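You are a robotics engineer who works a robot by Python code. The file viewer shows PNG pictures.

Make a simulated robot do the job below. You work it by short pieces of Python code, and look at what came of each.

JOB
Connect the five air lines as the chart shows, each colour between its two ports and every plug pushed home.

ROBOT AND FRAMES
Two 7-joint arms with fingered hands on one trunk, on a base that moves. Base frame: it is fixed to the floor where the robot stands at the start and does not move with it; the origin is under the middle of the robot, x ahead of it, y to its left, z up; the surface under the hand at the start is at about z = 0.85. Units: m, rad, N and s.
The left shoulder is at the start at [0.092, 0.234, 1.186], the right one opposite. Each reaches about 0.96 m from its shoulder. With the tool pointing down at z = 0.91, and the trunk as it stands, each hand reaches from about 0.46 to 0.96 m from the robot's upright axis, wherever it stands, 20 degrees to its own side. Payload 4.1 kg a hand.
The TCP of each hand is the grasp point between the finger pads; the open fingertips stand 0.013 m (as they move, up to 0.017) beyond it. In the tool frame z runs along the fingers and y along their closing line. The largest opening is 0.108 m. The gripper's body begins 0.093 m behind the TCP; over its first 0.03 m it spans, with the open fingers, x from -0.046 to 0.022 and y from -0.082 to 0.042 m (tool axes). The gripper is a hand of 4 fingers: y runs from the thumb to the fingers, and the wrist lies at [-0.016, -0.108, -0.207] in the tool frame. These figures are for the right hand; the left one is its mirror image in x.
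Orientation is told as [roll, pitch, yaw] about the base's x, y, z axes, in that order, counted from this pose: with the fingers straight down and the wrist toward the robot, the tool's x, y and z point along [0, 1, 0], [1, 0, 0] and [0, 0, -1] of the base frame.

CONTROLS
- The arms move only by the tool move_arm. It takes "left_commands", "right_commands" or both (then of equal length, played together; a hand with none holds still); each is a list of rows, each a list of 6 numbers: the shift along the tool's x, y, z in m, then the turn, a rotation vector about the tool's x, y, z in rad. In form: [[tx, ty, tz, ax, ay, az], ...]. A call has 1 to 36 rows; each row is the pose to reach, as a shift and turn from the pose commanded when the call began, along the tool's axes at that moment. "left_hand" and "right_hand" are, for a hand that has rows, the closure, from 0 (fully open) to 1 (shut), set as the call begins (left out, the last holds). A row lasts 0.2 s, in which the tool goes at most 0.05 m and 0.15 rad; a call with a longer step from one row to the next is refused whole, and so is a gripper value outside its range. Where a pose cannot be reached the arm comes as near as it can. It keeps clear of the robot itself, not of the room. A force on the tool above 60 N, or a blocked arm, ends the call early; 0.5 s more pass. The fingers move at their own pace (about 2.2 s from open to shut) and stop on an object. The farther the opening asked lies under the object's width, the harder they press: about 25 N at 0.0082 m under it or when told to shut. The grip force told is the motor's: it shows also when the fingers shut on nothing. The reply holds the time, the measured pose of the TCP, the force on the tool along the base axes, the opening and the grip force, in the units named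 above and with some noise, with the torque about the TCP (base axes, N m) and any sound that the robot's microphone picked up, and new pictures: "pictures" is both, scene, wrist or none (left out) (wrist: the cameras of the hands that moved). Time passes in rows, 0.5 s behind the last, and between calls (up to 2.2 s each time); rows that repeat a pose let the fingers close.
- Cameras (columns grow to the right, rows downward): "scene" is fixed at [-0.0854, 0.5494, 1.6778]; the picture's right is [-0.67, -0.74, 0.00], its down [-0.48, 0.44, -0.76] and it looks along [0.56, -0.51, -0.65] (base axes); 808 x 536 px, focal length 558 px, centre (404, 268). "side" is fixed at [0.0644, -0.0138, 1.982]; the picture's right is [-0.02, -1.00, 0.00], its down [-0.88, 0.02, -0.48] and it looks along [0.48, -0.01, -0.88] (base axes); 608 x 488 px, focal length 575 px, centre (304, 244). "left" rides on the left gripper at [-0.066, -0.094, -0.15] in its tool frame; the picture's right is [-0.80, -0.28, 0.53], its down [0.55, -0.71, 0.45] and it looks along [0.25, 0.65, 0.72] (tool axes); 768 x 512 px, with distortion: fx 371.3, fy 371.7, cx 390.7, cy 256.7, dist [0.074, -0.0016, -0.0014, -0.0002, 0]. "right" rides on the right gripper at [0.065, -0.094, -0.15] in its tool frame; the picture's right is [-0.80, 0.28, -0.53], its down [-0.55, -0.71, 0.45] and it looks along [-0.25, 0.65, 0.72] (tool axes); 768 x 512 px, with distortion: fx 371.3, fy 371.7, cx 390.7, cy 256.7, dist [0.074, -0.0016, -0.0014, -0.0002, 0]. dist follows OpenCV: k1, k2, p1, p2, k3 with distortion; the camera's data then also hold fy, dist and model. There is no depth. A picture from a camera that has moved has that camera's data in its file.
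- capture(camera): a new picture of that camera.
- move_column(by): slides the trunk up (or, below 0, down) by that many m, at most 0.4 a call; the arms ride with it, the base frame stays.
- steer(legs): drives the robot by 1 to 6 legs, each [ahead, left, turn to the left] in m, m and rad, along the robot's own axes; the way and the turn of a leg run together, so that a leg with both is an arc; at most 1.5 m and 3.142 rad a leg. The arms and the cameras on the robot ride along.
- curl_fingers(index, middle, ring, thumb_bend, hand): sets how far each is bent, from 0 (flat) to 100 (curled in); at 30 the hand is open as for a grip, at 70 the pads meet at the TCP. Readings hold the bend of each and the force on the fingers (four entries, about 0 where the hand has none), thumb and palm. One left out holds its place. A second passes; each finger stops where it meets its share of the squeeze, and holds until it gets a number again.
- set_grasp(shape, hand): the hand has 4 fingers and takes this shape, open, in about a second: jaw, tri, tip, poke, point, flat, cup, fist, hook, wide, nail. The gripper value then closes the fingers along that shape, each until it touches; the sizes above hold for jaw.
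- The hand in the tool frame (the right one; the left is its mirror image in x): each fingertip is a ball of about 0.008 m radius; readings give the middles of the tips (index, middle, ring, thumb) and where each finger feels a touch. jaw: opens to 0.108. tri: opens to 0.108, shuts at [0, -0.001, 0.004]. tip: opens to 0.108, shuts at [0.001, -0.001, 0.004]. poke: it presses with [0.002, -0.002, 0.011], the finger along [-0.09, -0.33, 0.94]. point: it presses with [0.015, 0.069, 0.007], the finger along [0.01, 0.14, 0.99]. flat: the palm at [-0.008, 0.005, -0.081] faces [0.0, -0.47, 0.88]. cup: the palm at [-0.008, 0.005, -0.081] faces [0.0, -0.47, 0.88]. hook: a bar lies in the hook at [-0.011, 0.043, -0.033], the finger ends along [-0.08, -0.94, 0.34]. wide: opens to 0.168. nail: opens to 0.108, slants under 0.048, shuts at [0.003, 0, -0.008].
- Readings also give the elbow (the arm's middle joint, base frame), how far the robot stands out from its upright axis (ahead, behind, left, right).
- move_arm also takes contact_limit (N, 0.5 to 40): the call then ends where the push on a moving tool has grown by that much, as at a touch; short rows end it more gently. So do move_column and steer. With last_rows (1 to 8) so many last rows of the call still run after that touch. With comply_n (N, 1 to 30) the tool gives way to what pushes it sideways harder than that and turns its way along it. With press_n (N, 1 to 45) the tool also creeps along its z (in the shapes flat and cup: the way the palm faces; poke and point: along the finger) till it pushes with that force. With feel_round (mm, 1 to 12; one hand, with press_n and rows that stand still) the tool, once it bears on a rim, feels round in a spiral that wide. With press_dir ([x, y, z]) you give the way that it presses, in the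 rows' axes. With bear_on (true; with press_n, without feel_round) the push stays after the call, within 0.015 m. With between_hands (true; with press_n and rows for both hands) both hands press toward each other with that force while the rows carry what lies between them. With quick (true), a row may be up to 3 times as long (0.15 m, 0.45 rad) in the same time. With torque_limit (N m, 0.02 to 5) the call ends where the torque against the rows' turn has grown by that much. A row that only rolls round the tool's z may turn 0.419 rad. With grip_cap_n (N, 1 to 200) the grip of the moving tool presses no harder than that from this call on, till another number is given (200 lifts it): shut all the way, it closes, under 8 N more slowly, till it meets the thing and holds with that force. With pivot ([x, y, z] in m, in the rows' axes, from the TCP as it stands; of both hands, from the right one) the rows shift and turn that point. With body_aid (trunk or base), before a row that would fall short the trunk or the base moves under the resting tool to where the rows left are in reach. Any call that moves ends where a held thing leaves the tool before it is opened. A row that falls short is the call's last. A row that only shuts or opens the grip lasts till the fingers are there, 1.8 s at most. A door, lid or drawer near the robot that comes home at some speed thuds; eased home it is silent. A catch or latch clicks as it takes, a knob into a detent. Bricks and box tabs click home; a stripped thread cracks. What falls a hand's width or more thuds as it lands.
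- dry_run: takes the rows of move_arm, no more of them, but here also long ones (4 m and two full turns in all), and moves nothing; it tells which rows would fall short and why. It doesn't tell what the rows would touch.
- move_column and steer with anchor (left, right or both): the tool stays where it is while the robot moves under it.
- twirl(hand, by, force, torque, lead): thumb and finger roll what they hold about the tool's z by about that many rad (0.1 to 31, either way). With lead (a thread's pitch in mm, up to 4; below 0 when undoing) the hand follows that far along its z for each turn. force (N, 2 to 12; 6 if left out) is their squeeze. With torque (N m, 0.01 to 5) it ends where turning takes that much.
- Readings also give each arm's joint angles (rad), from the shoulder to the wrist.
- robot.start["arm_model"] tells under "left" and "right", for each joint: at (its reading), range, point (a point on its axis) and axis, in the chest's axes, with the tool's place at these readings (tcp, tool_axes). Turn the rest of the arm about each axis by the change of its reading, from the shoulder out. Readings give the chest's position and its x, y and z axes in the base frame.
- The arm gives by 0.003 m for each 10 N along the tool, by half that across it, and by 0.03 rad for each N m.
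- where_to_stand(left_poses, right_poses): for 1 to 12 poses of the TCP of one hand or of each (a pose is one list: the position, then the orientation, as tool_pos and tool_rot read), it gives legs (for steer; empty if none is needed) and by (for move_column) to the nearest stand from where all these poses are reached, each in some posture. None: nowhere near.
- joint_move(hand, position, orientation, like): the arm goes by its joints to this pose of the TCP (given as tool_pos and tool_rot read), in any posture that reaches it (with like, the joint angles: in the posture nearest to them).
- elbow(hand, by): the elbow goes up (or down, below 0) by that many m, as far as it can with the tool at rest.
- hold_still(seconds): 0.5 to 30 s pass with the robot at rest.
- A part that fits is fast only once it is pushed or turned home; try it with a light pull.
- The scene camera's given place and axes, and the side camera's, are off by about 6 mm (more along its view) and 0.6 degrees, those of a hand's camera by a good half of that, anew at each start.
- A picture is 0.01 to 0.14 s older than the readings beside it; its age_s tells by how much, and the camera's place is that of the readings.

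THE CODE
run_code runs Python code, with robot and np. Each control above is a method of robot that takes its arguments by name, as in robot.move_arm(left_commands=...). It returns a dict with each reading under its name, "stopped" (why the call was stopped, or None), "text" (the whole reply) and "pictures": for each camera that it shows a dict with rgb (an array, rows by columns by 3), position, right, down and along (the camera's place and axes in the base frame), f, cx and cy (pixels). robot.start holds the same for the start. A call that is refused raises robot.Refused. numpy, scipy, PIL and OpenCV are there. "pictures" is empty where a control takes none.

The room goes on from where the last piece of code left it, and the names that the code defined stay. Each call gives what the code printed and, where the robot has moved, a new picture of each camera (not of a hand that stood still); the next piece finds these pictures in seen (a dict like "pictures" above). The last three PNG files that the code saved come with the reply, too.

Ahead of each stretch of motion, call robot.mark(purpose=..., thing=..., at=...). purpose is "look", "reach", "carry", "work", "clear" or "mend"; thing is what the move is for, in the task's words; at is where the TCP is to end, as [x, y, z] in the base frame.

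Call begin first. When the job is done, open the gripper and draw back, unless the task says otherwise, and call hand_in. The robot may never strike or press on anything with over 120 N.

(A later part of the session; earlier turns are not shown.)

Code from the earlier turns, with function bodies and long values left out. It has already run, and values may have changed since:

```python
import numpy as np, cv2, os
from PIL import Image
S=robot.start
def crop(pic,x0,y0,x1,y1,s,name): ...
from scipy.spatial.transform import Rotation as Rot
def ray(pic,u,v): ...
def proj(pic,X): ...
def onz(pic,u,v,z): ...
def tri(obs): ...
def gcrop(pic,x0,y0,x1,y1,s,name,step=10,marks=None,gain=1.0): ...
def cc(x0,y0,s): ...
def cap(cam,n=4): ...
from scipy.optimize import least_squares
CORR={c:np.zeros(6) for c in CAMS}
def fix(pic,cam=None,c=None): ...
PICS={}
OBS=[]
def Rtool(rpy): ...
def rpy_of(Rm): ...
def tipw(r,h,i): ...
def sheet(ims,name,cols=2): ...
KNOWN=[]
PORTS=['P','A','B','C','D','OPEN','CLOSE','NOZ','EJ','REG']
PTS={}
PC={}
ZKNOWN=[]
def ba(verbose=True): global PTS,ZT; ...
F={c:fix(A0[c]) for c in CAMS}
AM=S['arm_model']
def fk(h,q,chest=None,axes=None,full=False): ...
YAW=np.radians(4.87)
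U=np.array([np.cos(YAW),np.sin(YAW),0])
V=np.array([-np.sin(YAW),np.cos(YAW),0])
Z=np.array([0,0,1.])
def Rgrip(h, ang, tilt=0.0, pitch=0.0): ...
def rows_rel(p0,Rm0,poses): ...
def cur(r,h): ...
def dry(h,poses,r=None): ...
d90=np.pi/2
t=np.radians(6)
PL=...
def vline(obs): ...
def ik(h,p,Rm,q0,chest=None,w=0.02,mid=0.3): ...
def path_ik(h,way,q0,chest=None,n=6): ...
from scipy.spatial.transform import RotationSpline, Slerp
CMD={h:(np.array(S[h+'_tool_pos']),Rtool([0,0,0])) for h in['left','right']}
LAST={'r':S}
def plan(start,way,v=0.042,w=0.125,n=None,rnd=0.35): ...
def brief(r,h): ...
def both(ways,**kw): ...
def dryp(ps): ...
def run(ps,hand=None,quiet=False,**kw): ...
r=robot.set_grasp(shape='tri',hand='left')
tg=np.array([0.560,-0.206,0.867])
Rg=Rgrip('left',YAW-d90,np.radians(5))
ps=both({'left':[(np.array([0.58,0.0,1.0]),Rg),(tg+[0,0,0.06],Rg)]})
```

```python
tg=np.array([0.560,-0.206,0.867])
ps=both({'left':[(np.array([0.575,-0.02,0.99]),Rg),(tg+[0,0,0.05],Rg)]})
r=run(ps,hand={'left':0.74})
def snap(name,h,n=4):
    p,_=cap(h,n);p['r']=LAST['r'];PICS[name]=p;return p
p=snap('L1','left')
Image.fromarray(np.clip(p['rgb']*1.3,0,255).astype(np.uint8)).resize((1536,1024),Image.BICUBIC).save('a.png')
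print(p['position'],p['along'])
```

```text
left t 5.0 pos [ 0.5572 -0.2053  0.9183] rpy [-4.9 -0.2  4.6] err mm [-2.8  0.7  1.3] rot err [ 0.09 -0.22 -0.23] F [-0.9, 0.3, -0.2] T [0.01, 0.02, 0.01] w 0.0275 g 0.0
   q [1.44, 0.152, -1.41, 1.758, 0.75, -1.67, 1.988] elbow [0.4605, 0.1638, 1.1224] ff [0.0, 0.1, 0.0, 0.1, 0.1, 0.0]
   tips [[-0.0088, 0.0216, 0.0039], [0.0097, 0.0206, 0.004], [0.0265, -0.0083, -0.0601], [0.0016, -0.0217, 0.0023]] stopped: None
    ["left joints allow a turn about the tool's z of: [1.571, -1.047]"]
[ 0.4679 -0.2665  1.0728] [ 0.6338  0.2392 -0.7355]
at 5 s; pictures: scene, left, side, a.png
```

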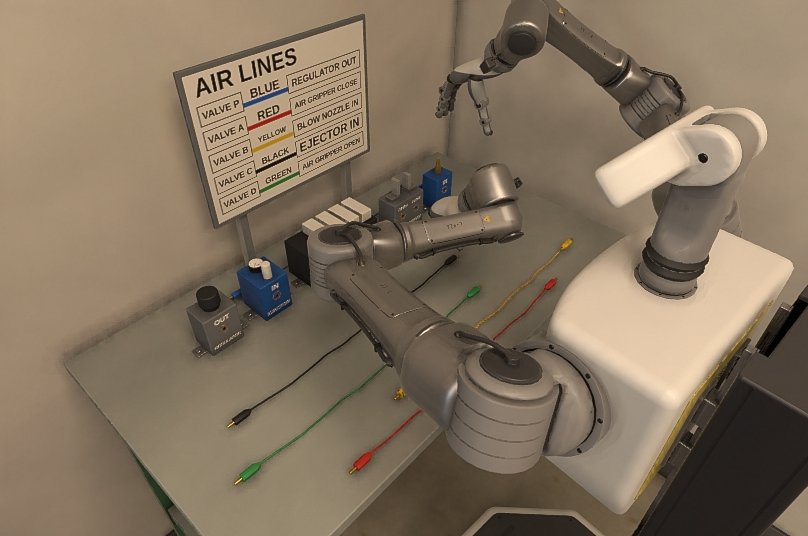

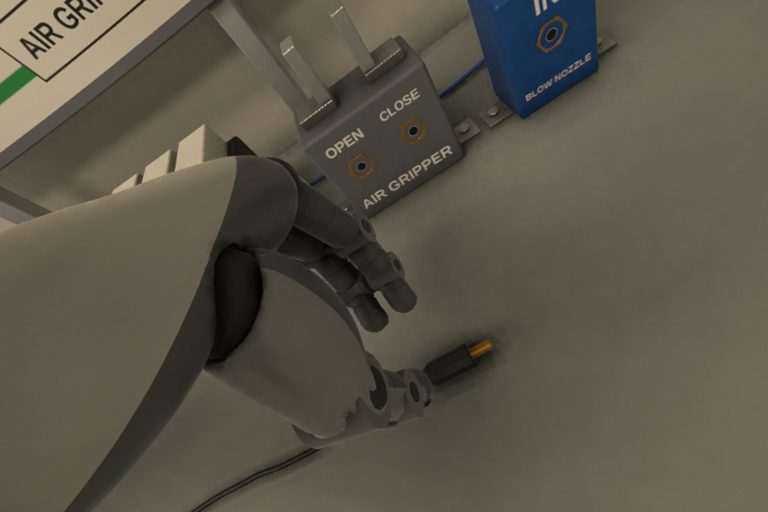

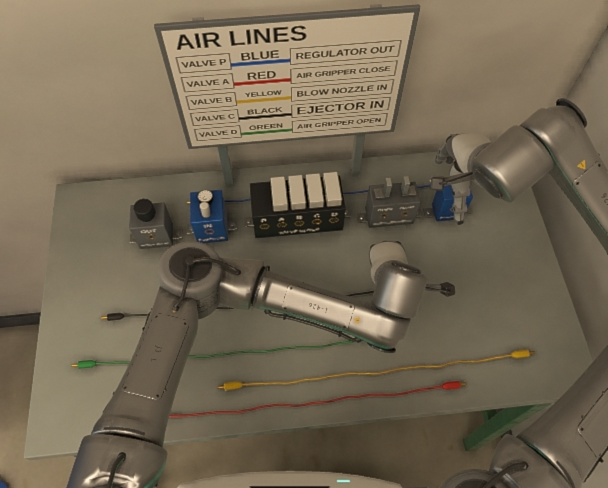

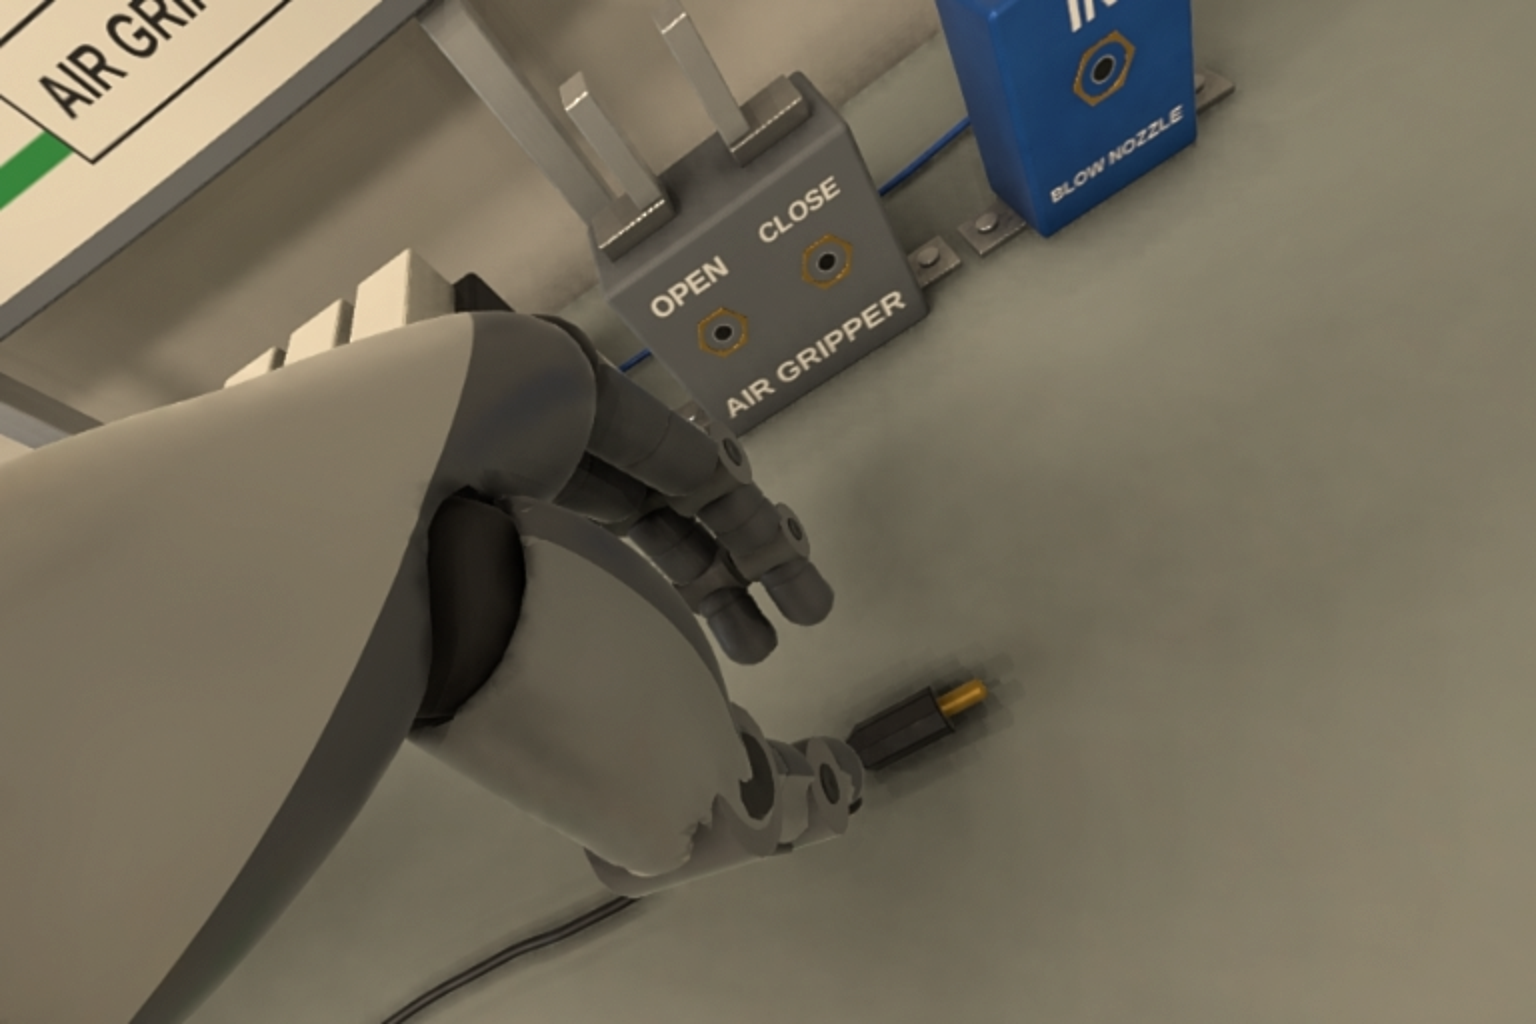

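```python
p=PICS['L1'];q=fix(p)
ims=[gcrop(p,410,320,510,400,8,None,10,gain=2.2),gcrop(p,345,275,445,355,8,None,10,gain=2.2,marks=[proj(q,tipw(r,'left',i)) for i in (0,1,3)]),
 gcrop(p,340,110,440,190,8,None,10,gain=1.8,marks=[proj(q,PTS[n]) for n in('OPEN','CLOSE')]),gcrop(p,505,0,605,80,8,None,10,gain=1.8,marks=[proj(q,PTS['NOZ'])])]
sheet(ims,'a.png')
PICS['side1'],_=cap('side',5);PICS['scene1'],_=cap('scene',5)
ims=[gcrop(PICS['side1'],120,185,240,260,7,None,10,gain=1.4,marks=[proj(fix(PICS['side1']),PTS[n]) for n in('REG','EJ')]),gcrop(PICS['scene1'],180,260,300,365,7,None,10,gain=1.4,marks=[proj(fix(PICS['scene1']),PTS[n]) for n in('REG','EJ')])]
sheet(ims,'b.png')
print(r['chest position'],r['chest axes'],r['robot x, y, heading'])
```

```text
[0.0045, -0.0022, 1.1702] [[1.0, 0.0, -0.0043], [0.0, 1.0, 0.002], [0.0043, -0.002, 1.0]] [0.0031, -0.0008, 0.001]
at 5 s; pictures: a.png, b.png
```

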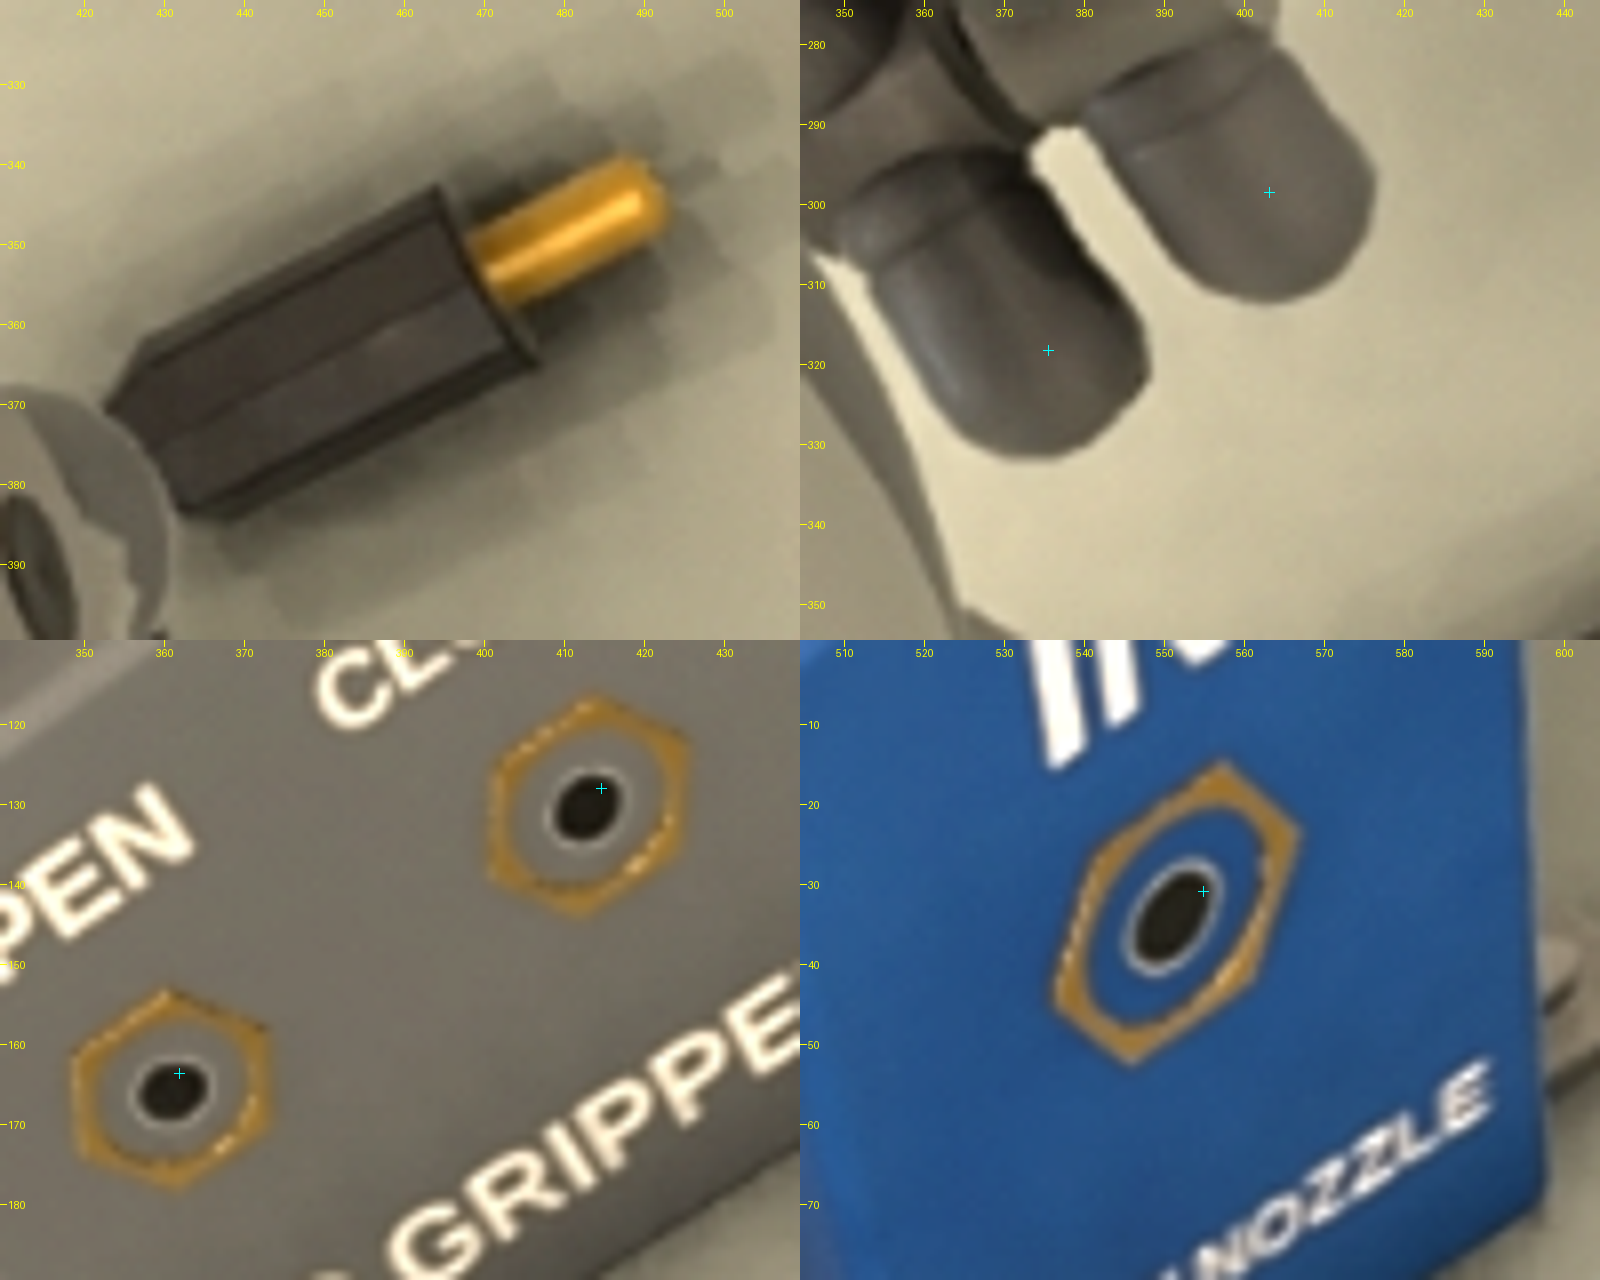

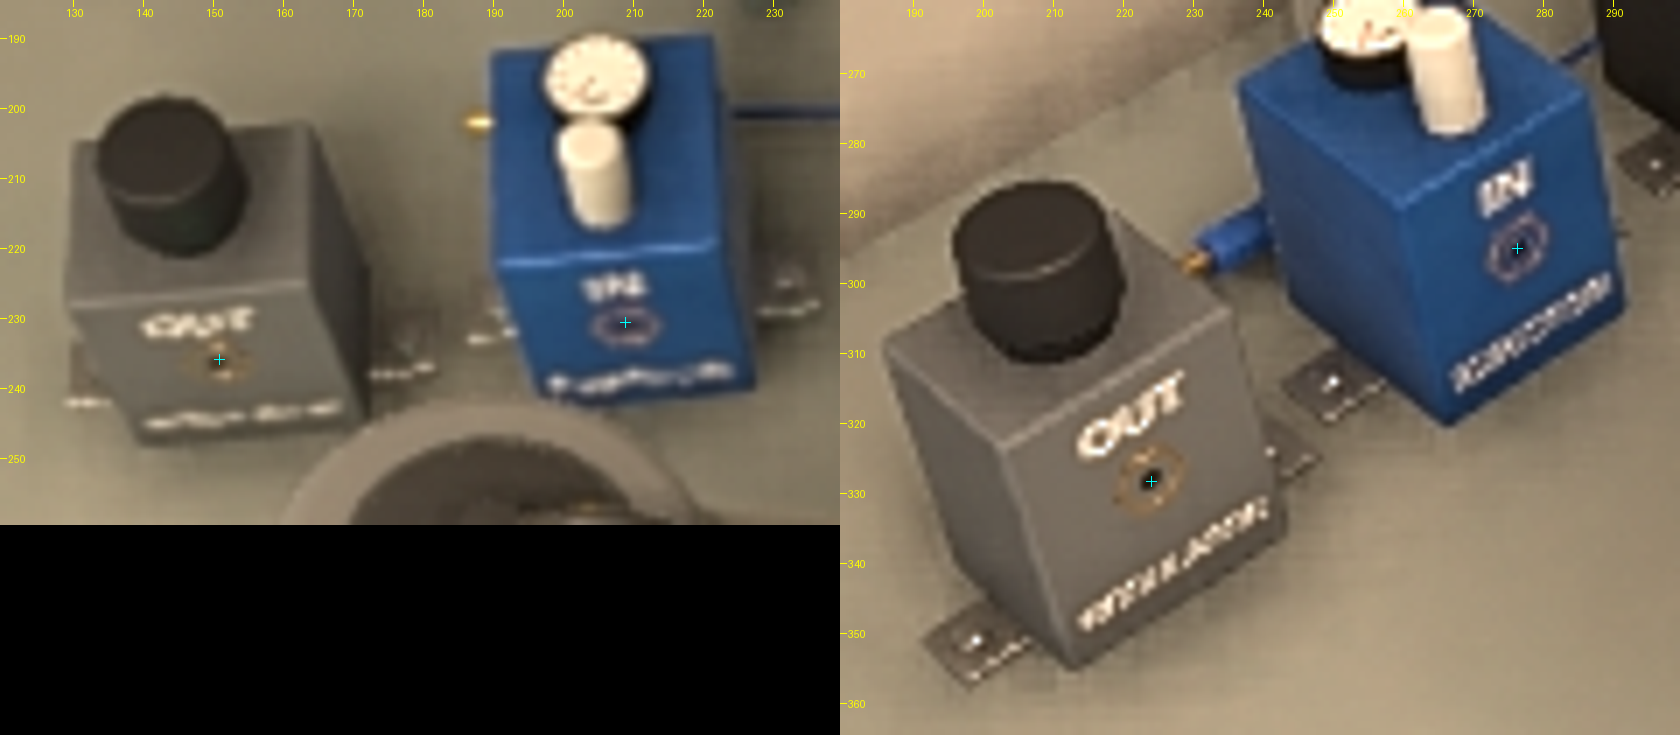

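```python
OBS+=[('L1','OPEN',361,165.9,.4),('L1','CLOSE',412.9,130.4,.4),('L1','NOZ',551,34.1,.4),('L1','blackR_tip',492.3,343.3,1.),
('scene0','REG',223.8,328,.4),('L1','nz_fl_bot',523,118.5,1.),('L1','gr_fl_top',304,148.5,1.5),
('L1','blackR_front',470.5,354,.8),('right0','blackR_front',147,450.3,1.)]
KNOWN+=[('L1',tipw(r,'left',0),402.6,298.5,1.2),('L1',tipw(r,'left',1),374.2,318,1.2)]
ba()
q=fix(PICS['L1'],c=CORR['left']+PC['L1'])
zp=ZT+0.0073
a=[onz(q,u,v,zp) for u,v in [(492.3,343.3),(470.5,354),(433.5,373)]]
print(a,np.linalg.norm(a[0]-a[1]),np.linalg.norm(a[2]-a[1]),np.degrees(np.arctan2(*(a[0]-a[2])[1::-1])),PTS['blackR_front'],PTS['blackR_tip'])
for n in PORTS: print(n,round(PTS[n]@U,4),round(PTS[n]@V,4))
o,d1=ray(q,464.5,343);_,d2=ray(q,477,365);print('dia',np.linalg.norm(d1-d2)*np.linalg.norm(a[1]-o))
o,d1=ray(q,467.8,349);_,d2=ray(q,473,358.3);print('pin',np.linalg.norm(d1-d2)*np.linalg.norm(a[1]-o))
o,d1=ray(q,356.5,166.7);_,d2=ray(q,365.5,165);print('hole',np.linalg.norm(d1-d2)*np.linalg.norm(PTS['OPEN']-o))
```

```text
cost 24.95672175341825 306 zt 0.8523
scene [ 4.1 -7.5 -8.5 -0.7 11.2 -1.6]
side [ 2.3 -1.8  2.  -5.4  2.3 -0.2]
left [-2.5 -1.4  5.5  5.7 -4.2 -1.5]
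right [ 6.4  2.9 -1.7 -2.4  0.3  0.6]
P [0.696  0.0554 0.9027] [1.4 0.9 1.5]
A [0.6991 0.0175 0.9027] [1.4 0.8 1.4]
B [ 0.7023 -0.0204  0.9027] [1.3 0.8 1.4]
C [ 0.7055 -0.0583  0.9027] [1.3 0.8 1.4]
D [ 0.7086 -0.0961  0.9027] [1.3 0.8 1.5]
OPEN [ 0.7182 -0.2053  0.903 ] [1.3 0.6 1.3]
CLOSE [ 0.7222 -0.2531  0.903 ] [1.3 0.6 1.3]
NOZ [ 0.7318 -0.3633  0.903 ] [1.7 1.  1.7]
EJ [0.6867 0.1738 0.902 ] [1.9 1.1 2.3]
REG [0.6766 0.2981 0.9019] [2.1 1.5 2.2]
[]
[array([ 0.5625, -0.2399,  0.8596]), array([ 0.5616, -0.2257,  0.8596]), array([ 0.5597, -0.2007,  0.8596])] 0.014162057964391668 0.025158861083246505 -85.93154568364272 [ 0.5618 -0.2254  0.8588] [ 0.563  -0.2397  0.859 ]
P 0.6982 -0.0039
A 0.6981 -0.0419
B 0.698 -0.08
C 0.698 -0.118
D 0.6979 -0.1559
OPEN 0.6982 -0.2656
CLOSE 0.6981 -0.3135
NOZ 0.6983 -0.4241
EJ 0.699 0.1149
REG 0.6994 0.2396
dia 0.013906787534058858
pin 0.00586436427082355
hole 0.007189484091092869
at 5 s; pictures: none, as the robot has not moved
```

```python
def sync(*hs):
    for h in hs: CMD[h]=cur(LAST['r'],h)
def Rg2(h,ang,tilt=np.radians(6),roll=np.radians(3)):
    Rm=Rgrip(h,ang,tilt)
    a=np.array([np.cos(ang),np.sin(ang),0])
    # roll about the plug axis so that the thumb side (-y) goes down
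    R1=Rot.from_rotvec(a*roll).as_matrix()@Rm;R2=Rot.from_rotvec(-a*roll).as_matrix()@Rm
    return R1 if (R1[2,1]>R2[2,1])==(roll>=0) and abs(roll)>0 and R1[2,1]*roll>0 else (R2 if R2[2,1]*roll>0 else R1)
def grip_pose(h,front,ang,back=0.0192,z=None,**k):
    a=np.array([np.cos(ang),np.sin(ang),0]);Rm=Rg2(h,ang,**k)
    p=front-a*back;p=np.array([p[0],p[1],ZT+0.0119 if z is None else z])
    # put the middle between the tips (0.003 along the tool) over the plug axis
    n=np.array([-a[1],a[0],0]);p=p-n*(n@(Rm@np.array([0,0,0.003])))
    return p,Rm
ang=np.radians(-85.6)
pg,Rg=grip_pose('left',np.array([0.5617,-0.2256,0]),ang)
print(pg,np.degrees(rpy_of(Rg)),Rg[:,1])
sync('left')
robot.mark(purpose='reach',thing='black air line, right plug',at=pg.tolist())
ps={'left':plan(CMD['left'],[(pg+[0,0,0.025],Rg),(pg+[0,0,-0.003],Rg)],v=0.007)}
r=run(ps,contact_limit=3)
print([tipw(r,'left',i) for i in(0,1,3)])
p=snap('L2','left');gcrop(p,340,240,560,420,6,'a.png',20,gain=2)
```

```text
[ 0.5601 -0.2065  0.8642] [-6.  -3.   4.4] [0.9957 0.0766 0.0523]
left t 8.1 pos [ 0.5603 -0.2061  0.8639] rpy [-6.  -2.6  4.6] err mm [0. 0. 0.] rot err [-0.05  0.42  0.18] F [-0.2, -0.5, 0.0] T [0.02, 0.07, -0.01] w 0.0275 g 0.0
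   q [1.372, 0.131, -1.513, 1.717, 0.625, -1.6, 2.037] elbow [0.4559, 0.1657, 1.0896] ff [0.0, 0.1, 0.0, 0.0, 0.7, 0.0]
   tips [[-0.0088, 0.0216, 0.0039], [0.0097, 0.0206, 0.004], [0.0265, -0.0083, -0.0601], [0.0016, -0.0217, 0.0023]] stopped: stopped in row 10 (left hand): the force on the tool changed by as much as was asked; the commanded pose now lies on the row's line, as far along as the tool got
    ["left joints allow a turn about the tool's z of: [3.142, -1.396]", "stopped in row 10 (left hand): the force on the tool changed by as much as was asked; the commanded pose now lies on the row's line, as far along as the tool got"]
[array([ 0.5827, -0.2135,  0.8619]), array([ 0.5803, -0.1952,  0.8598]), array([ 0.5387, -0.2065,  0.8605])]
at 8 s; pictures: scene, left, side, a.png
```

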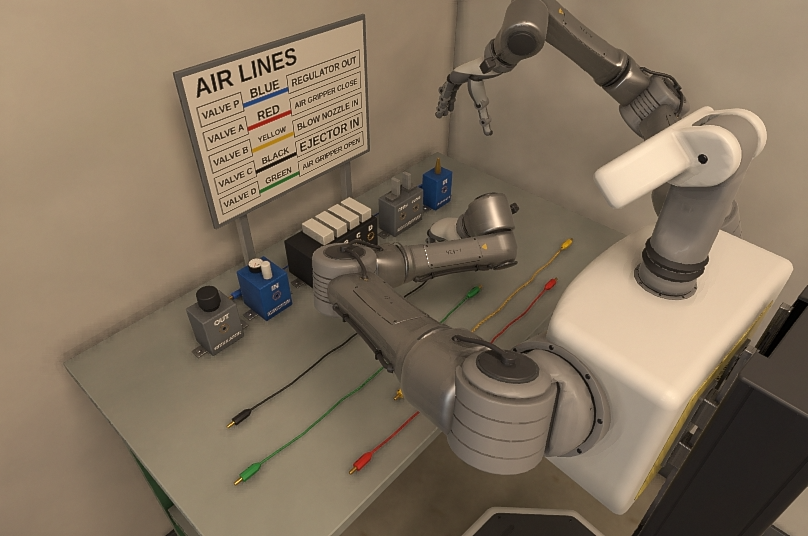

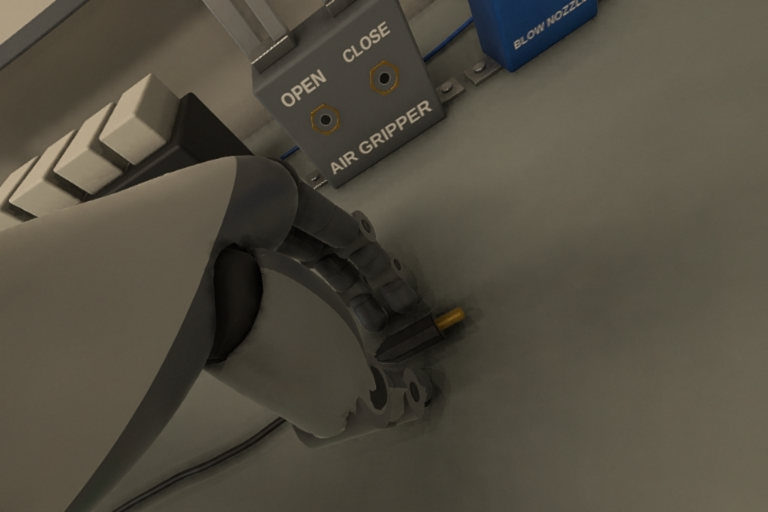

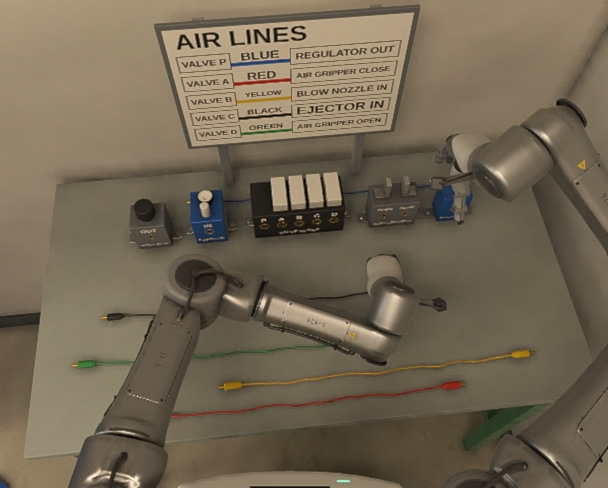

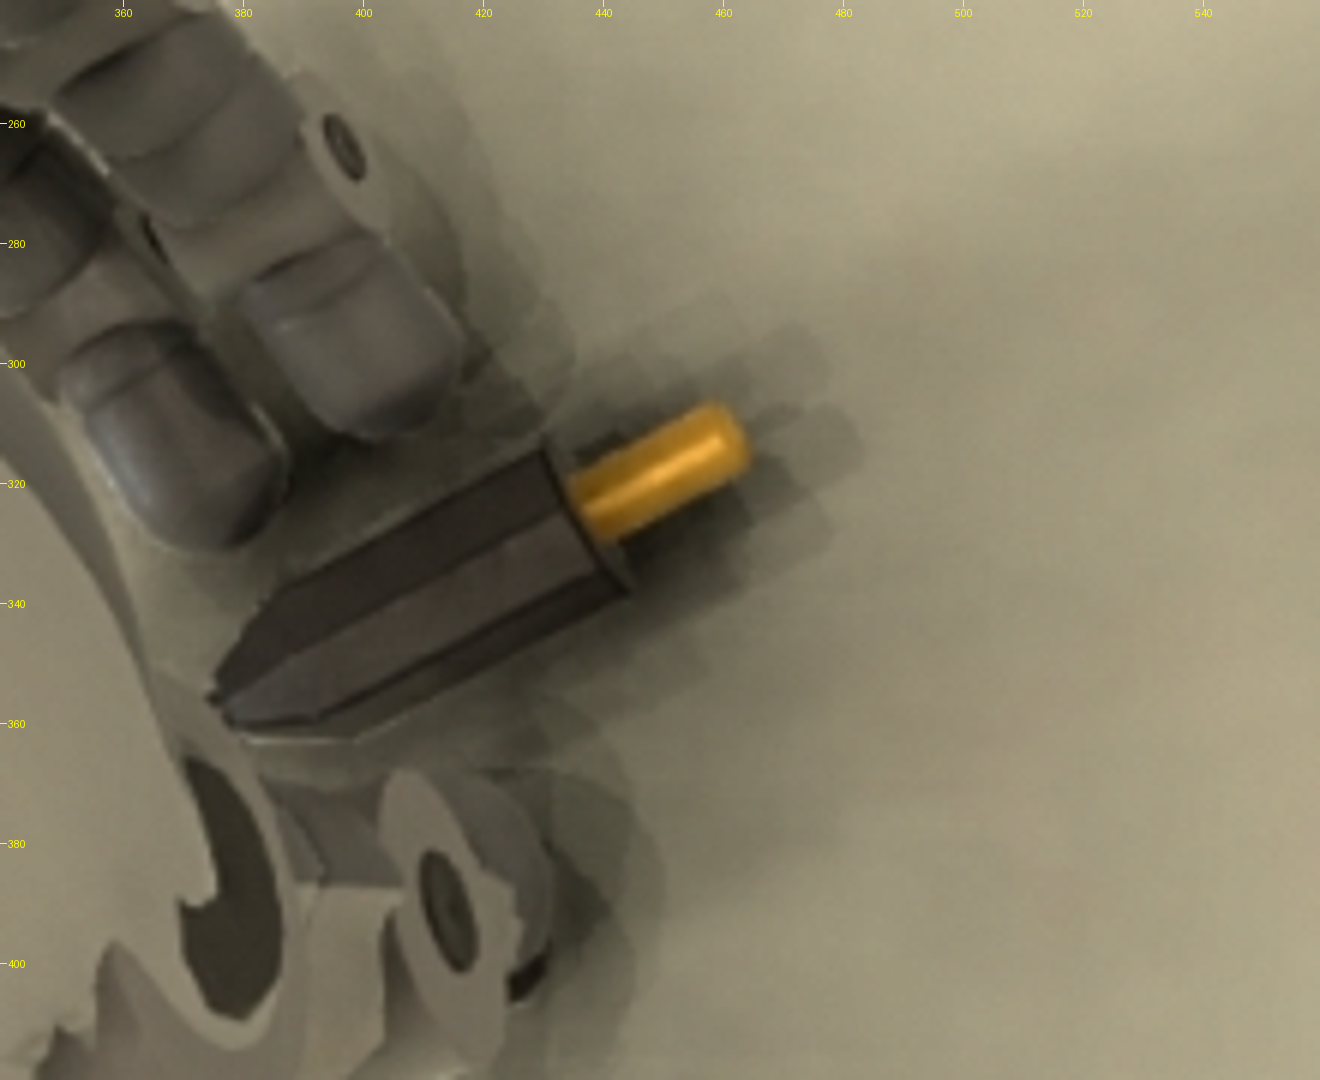

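```python
ZKNOWN.append((0.8521,0.0007))
q=fix(PICS['L2']);zp=0.8521+0.0065
a=[onz(q,u,v,zp) for u,v in [(463,309.5),(437.5,325.5),(391.5,350.5),(376,358)]]
pt,Rt=cur(r,'left')
for x in a: print(x,Rt.T@(x-pt))
ax=(a[0]-a[2]);ax/=np.linalg.norm(ax);print(np.degrees(np.arctan2(ax[1],ax[0])),[round((a[1]-tipw(r,'left',i))@ax,4) for i in(0,1,3)])
gcrop(PICS['L2'],300,50,420,150,8,'b.png',10,gain=1.8,marks=[proj(q,PTS[n]) for n in('OPEN','CLOSE')])
sync('left')
r=run({'left':[CMD['left']]*3},hand={'left':1.0})
print(r['left_bend'])
p=snap('L3','left');gcrop(p,340,240,560,420,6,'a.png',20,gain=2)
```

```text
[ 0.5633 -0.2387  0.8586] [-0.032   0.0002  0.0087]
[ 0.561  -0.2245  0.8586] [-0.0177 -0.001   0.0072]
[ 0.5588 -0.1986  0.8586] [ 0.0081 -0.0011  0.0044]
[ 0.5585 -0.1896  0.8586] [ 0.017  -0.0007  0.0035]
-83.61298973032487 [np.float64(0.0085), np.float64(0.0269), np.float64(0.0204)]
left t 9.8 pos [ 0.5602 -0.2061  0.8641] rpy [-6.  -2.5  4.6] err mm [-0.1  0.   0.2] rot err [0.05 0.06 0.  ] F [0.3, 0.1, 1.1] T [0.0, -0.01, -0.02] w 0.0081 g 17.6
   q [1.372, 0.131, -1.513, 1.719, 0.623, -1.6, 2.037] elbow [0.4583, 0.1638, 1.091] ff [7.5, 7.2, 0.1, 0.0, 15.4, 0.0]
   tips [[-0.0096, 0.0123, 0.0048], [0.0091, 0.0125, 0.0035], [0.028, -0.008, -0.0635], [-0.0005, -0.0109, 0.0027]] stopped: None
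    ["left joints allow a turn about the tool's z of: [3.142, -1.396]"]
[66.0, 67.0, 98.0, 67.0]
at 10 s; pictures: scene, left, side, b.png, a.png
```

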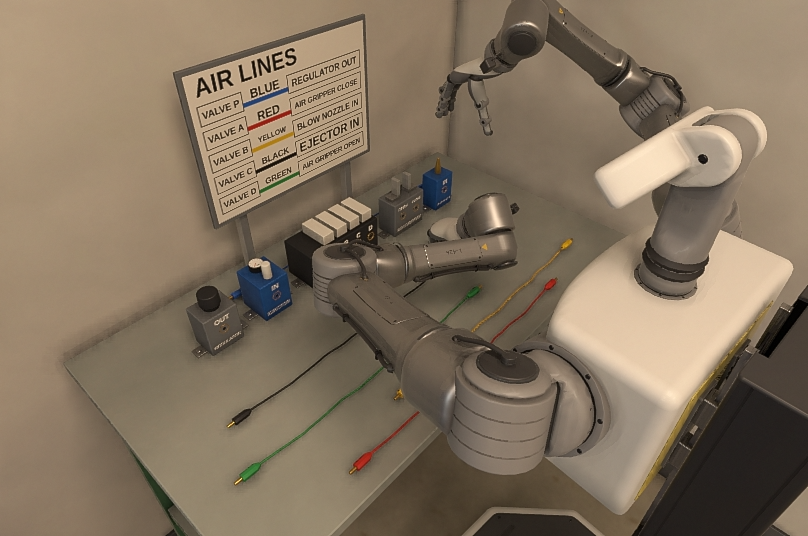

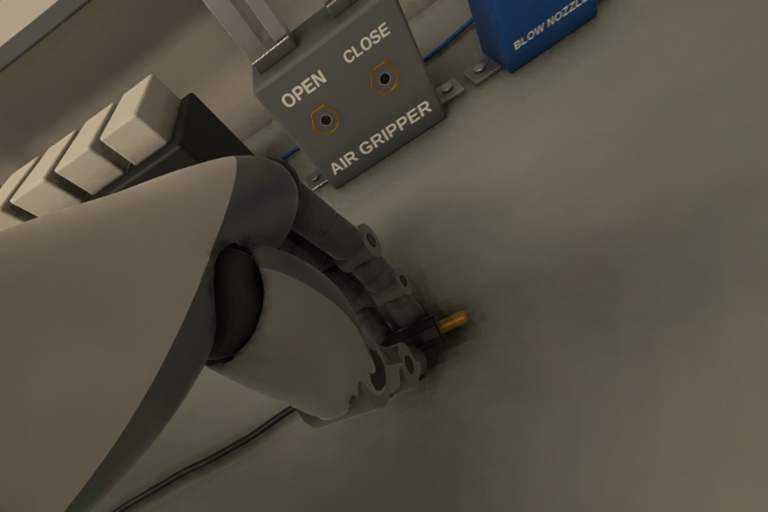

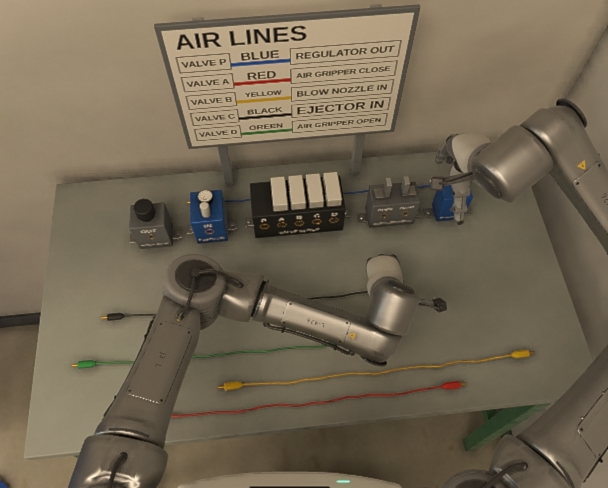

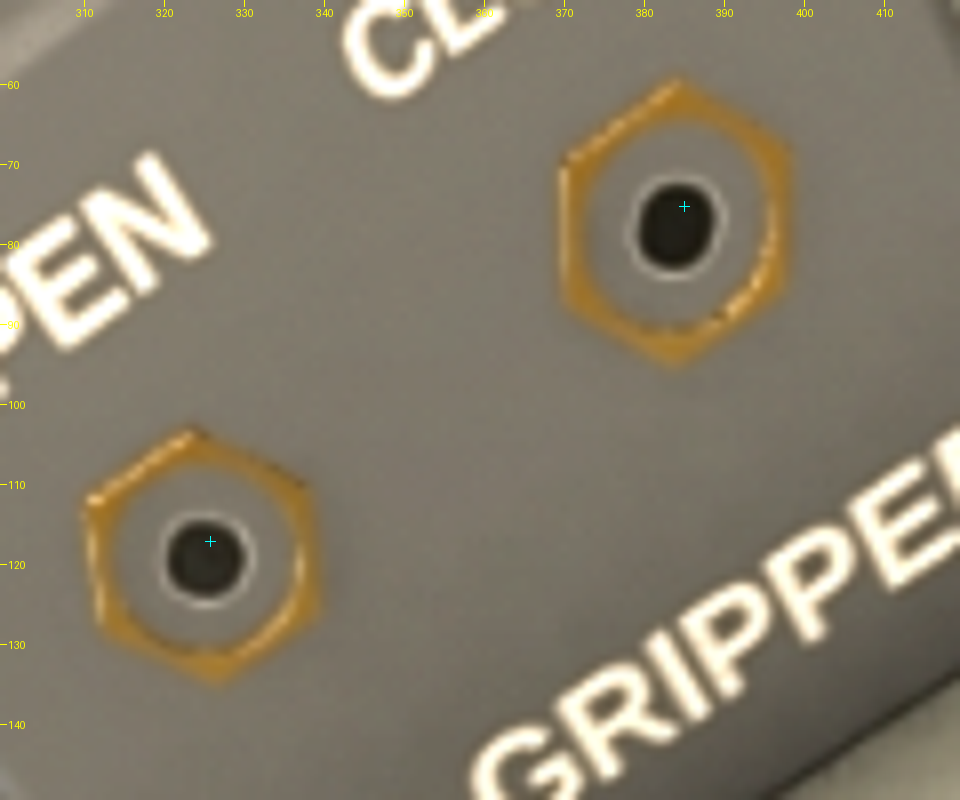

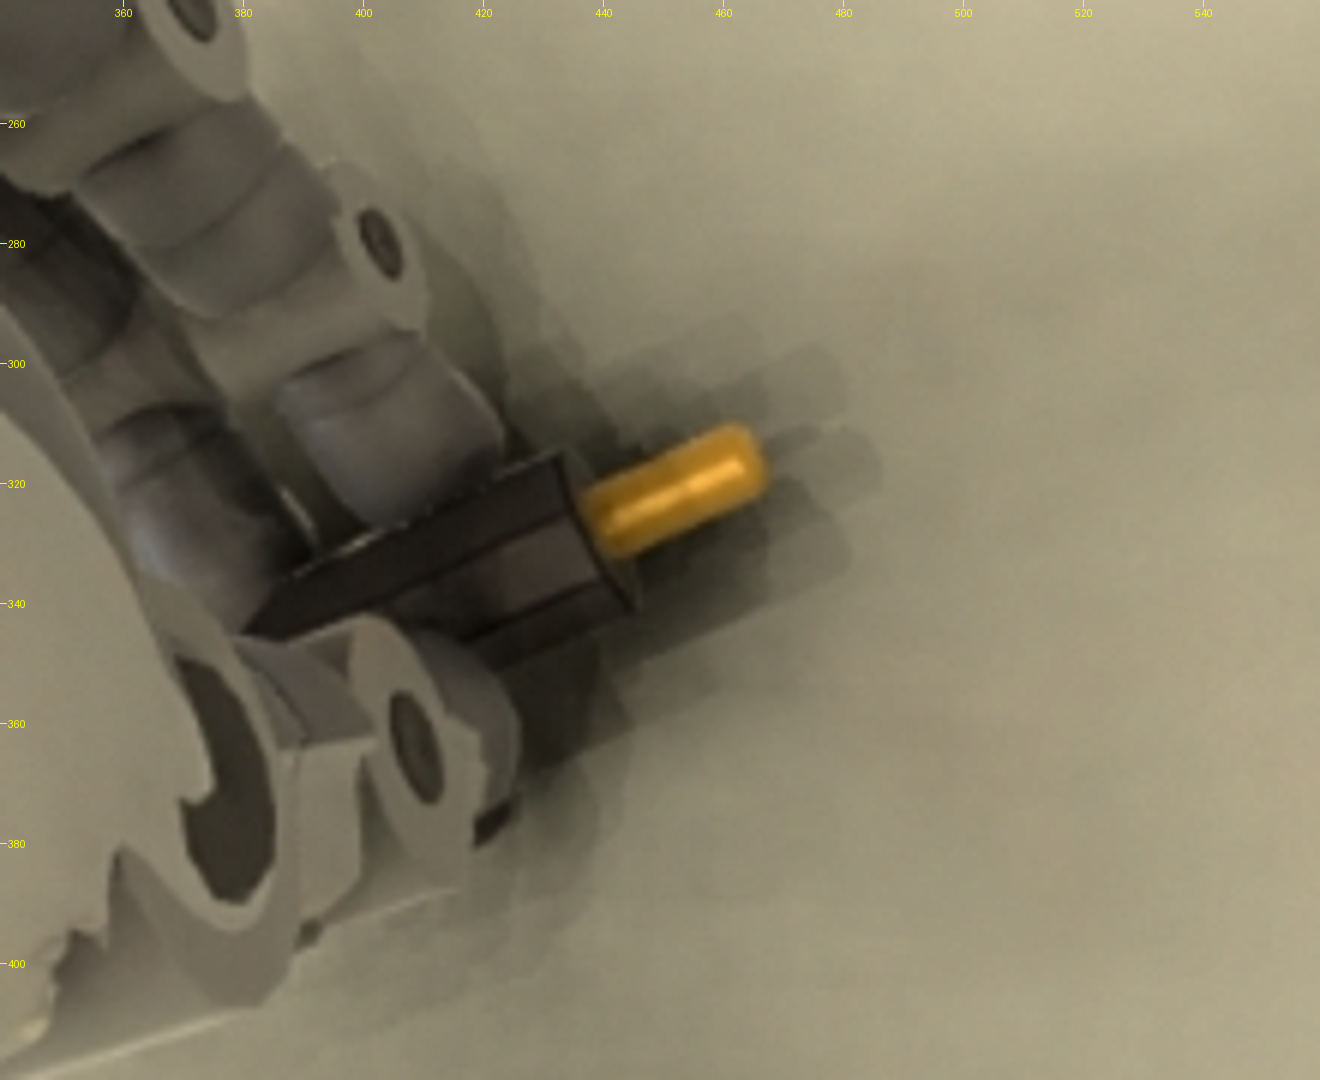

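```python
OBS+=[('L2','OPEN',325.1,119.3,.4),('L2','CLOSE',383.9,77.7,.4),('L2','blackR_front',437.5,325.5,.8),('L2','blackR_tip',463,309.5,1.)]
ba()
def pinmask(p,box=None):
    a=p['rgb'].astype(float)
    y=(a[...,0]-a[...,2])/(a[...,0]+a[...,2]+20)
    return y
def pinfit(p,seed,rad=22,th=0.36):
    y=pinmask(p);x0=int(seed[0]-rad);y0=int(seed[1]-rad)
    s=4;w=cv2.resize(y[y0:y0+2*rad,x0:x0+2*rad],None,fx=s,fy=s,interpolation=cv2.INTER_LINEAR)
    m=(w>th).astype(np.uint8);n,lab,st,ce=cv2.connectedComponentsWithStats(m)
    k=1+np.argmax(st[1:,4]);mm=(lab==k).astype(np.uint8)
    hull=cv2.convexHull(cv2.findNonZero(mm));mm=cv2.fillConvexPoly(np.zeros_like(mm),hull,1)
    ys,xs=np.nonzero(mm);P_=np.stack([x0+(xs+.5)/s-.5,y0+(ys+.5)/s-.5],1)
    c=P_.mean(0);ev,evec=np.linalg.eigh(np.cov(P_.T));d=evec[:,1]
    l=(P_-c)@d
    return c,d,l.min(),l.max(),np.sqrt(12*ev)
for n in['L2','L3']: print(pinfit(PICS[n],(452,319)))
print(pinmask(PICS['L3'])[314:330,446:462].round(2)[::2,::2])
q=fix(PICS['L3']);zp=ZT+0.0065;pt,Rt=cur(r,'left')
tip=onz(q,465.7,314,zp);fr=onz(q,439.5,327,zp)
# body's ridge line, 6.5 mm over the axis
e1,e2=onz(q,434.8,323.5,zp+.0065),onz(q,400,340.5,zp+.0065)
e3,e4=onz(q,440.3,335,zp+.0065),onz(q,417,346,zp+.0065)
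for d in (tip-fr,e1-e2,e3-e4): print(np.degrees(np.arctan2(d[1],d[0])))
print(Rt.T@(tip-pt),Rt.T@(fr-pt))
```

```text
cost 27.150461730170235 327 zt 0.8522
scene [ 4.7 -7.7 -9.7 -1.1 10.4 -1.1]
side [ 2.9 -1.9  1.4 -5.5  1.5  0.2]
left [-2.  -1.4  4.9  5.7 -6.4 -0.5]
right [ 6.4  2.9 -1.9 -2.1 -0.1  1.1]
P [0.696  0.0559 0.9027] [1.2 0.8 1.1]
A [0.6992 0.018  0.9028] [1.2 0.7 1.1]
B [ 0.7023 -0.0199  0.9028] [1.1 0.7 1.1]
C [ 0.7055 -0.0578  0.9027] [1.1 0.7 1.1]
D [ 0.7086 -0.0956  0.9027] [1.1 0.7 1.1]
OPEN [ 0.7184 -0.2049  0.9027] [1.  0.6 0.9]
CLOSE [ 0.7223 -0.2527  0.9027] [1.1 0.5 0.9]
NOZ [ 0.7319 -0.3632  0.9025] [1.5 0.9 1.3]
EJ [0.6868 0.1744 0.902 ] [1.7 1.  2. ]
REG [0.6766 0.2988 0.9021] [1.9 1.2 1.8]
[]
(array([449.5415, 318.4631]), array([-0.8804,  0.4742]), np.float64(-15.04917194050137), np.float64(15.055737177087899), array([12.1497, 28.4852]))
(array([452.2588, 321.5378]), array([-0.9088,  0.4173]), np.float64(-15.277220536190658), np.float64(15.261687933701317), array([12.5336, 28.3867]))
[[0.14 0.14 0.24 0.3  0.35 0.44 0.51 0.54]
 [0.29 0.38 0.38 0.45 0.52 0.55 0.58 0.57]
 [0.37 0.46 0.53 0.56 0.57 0.56 0.51 0.48]
 [0.55 0.56 0.59 0.57 0.49 0.47 0.5  0.55]
 [0.61 0.53 0.47 0.47 0.53 0.55 0.56 0.53]
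 [0.47 0.48 0.5  0.58 0.58 0.52 0.46 0.4 ]
 [0.53 0.59 0.56 0.52 0.46 0.38 0.38 0.27]
 [0.56 0.51 0.45 0.37 0.33 0.27 0.15 0.11]]
-87.30372572452414
-88.07713878122101
-88.42473755049346
[-0.0323 -0.0029  0.0087] [-0.0184 -0.0024  0.0073]
at 10 s; pictures: none, as the robot has not moved
```

```python
HOLD={}
def set_hold(h,r,tip,ang):
    pt,Rt=cur(r,h);HOLD[h]=dict(tip=Rt.T@(tip-pt),ax=Rt.T@np.array([np.cos(ang),np.sin(ang),0]),up=Rt.T@Z)
    print('hold',HOLD[h])
def port_pose(h,port,gap,roll=0.0,off=(0,0)):
    H=HOLD[h];a=H['ax'];u=H['up']-a*(a@H['up']);u/=np.linalg.norm(u)
    Rm=np.stack([U,V,Z],1)@np.stack([a,np.cross(u,a),u],1).T
    Rm=Rot.from_rotvec(U*roll).as_matrix()@Rm
    return PTS[port]-U*gap+V*off[0]+Z*off[1]-Rm@H['tip'],Rm
set_hold('left',r,tip,np.radians(-87.9))
sync('left');p0,Rs=CMD['left']
for roll in [0,-0.1,0.1,-0.2]:
    pf,Rf=port_pose('left','EJ',0.02,roll)
    Rmid=Rot.from_rotvec(Z*0.75).as_matrix()@Rs
    way=[(p0+[0,0.005,0.05],Rs),(np.array([0.575,-0.04,0.95]),Rmid),(pf-U*0.035+Z*0.015,Rf),(pf,Rf)]
    ps=both({'left':way})
    out=path_ik('left',way+[(pf+U*0.034,Rf)],r['left_joint angles'])
    ps2={'left':ps['left']+[(pf+U*0.034,Rf)]}
    print(roll,len(ps['left']),np.degrees(rpy_of(Rf)),dryp(ps2).split('\n')[0],out[-1])
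```

```text
hold {'tip': array([-0.0323, -0.0029,  0.0087]), 'ax': array([-0.9939, -0.0433,  0.1018]), 'up': array([-0.1037,  0.044 , -0.9936])}
0 17 [-5.9588 -2.521  97.3537] every row is in reach (array([ 1.9251,  0.4916, -2.1874,  1.6181,  1.8088, -1.4174,  2.992 ]), np.float64(0.00021606009968174792), array([0.454 , 0.2422, 1.3207]))
-0.1 17 [-5.7105  3.2032 97.3551] every row is in reach (array([ 1.4436,  0.6832, -1.4696,  1.669 ,  1.3604, -1.9161,  2.992 ]), np.float64(0.0006081189554199901), array([0.4559, 0.3554, 1.1792]))
0.1 17 [-6.2092 -8.2452 97.3772] every row is in reach (array([ 1.9208,  0.4256, -2.209 ,  1.5706,  1.8188, -1.4899,  2.992 ]), np.float64(0.0001830179417738717), array([0.4568, 0.2189, 1.312 ]))
-0.2 17 [-5.4594  8.9273 97.3817] every row is in reach (array([ 1.4691,  0.7417, -1.4974,  1.7089,  1.4082, -1.7958,  2.992 ]), np.float64(0.0005025440057812601), array([0.4497, 0.3728, 1.1947]))
at 10 s; pictures: scene, side
```

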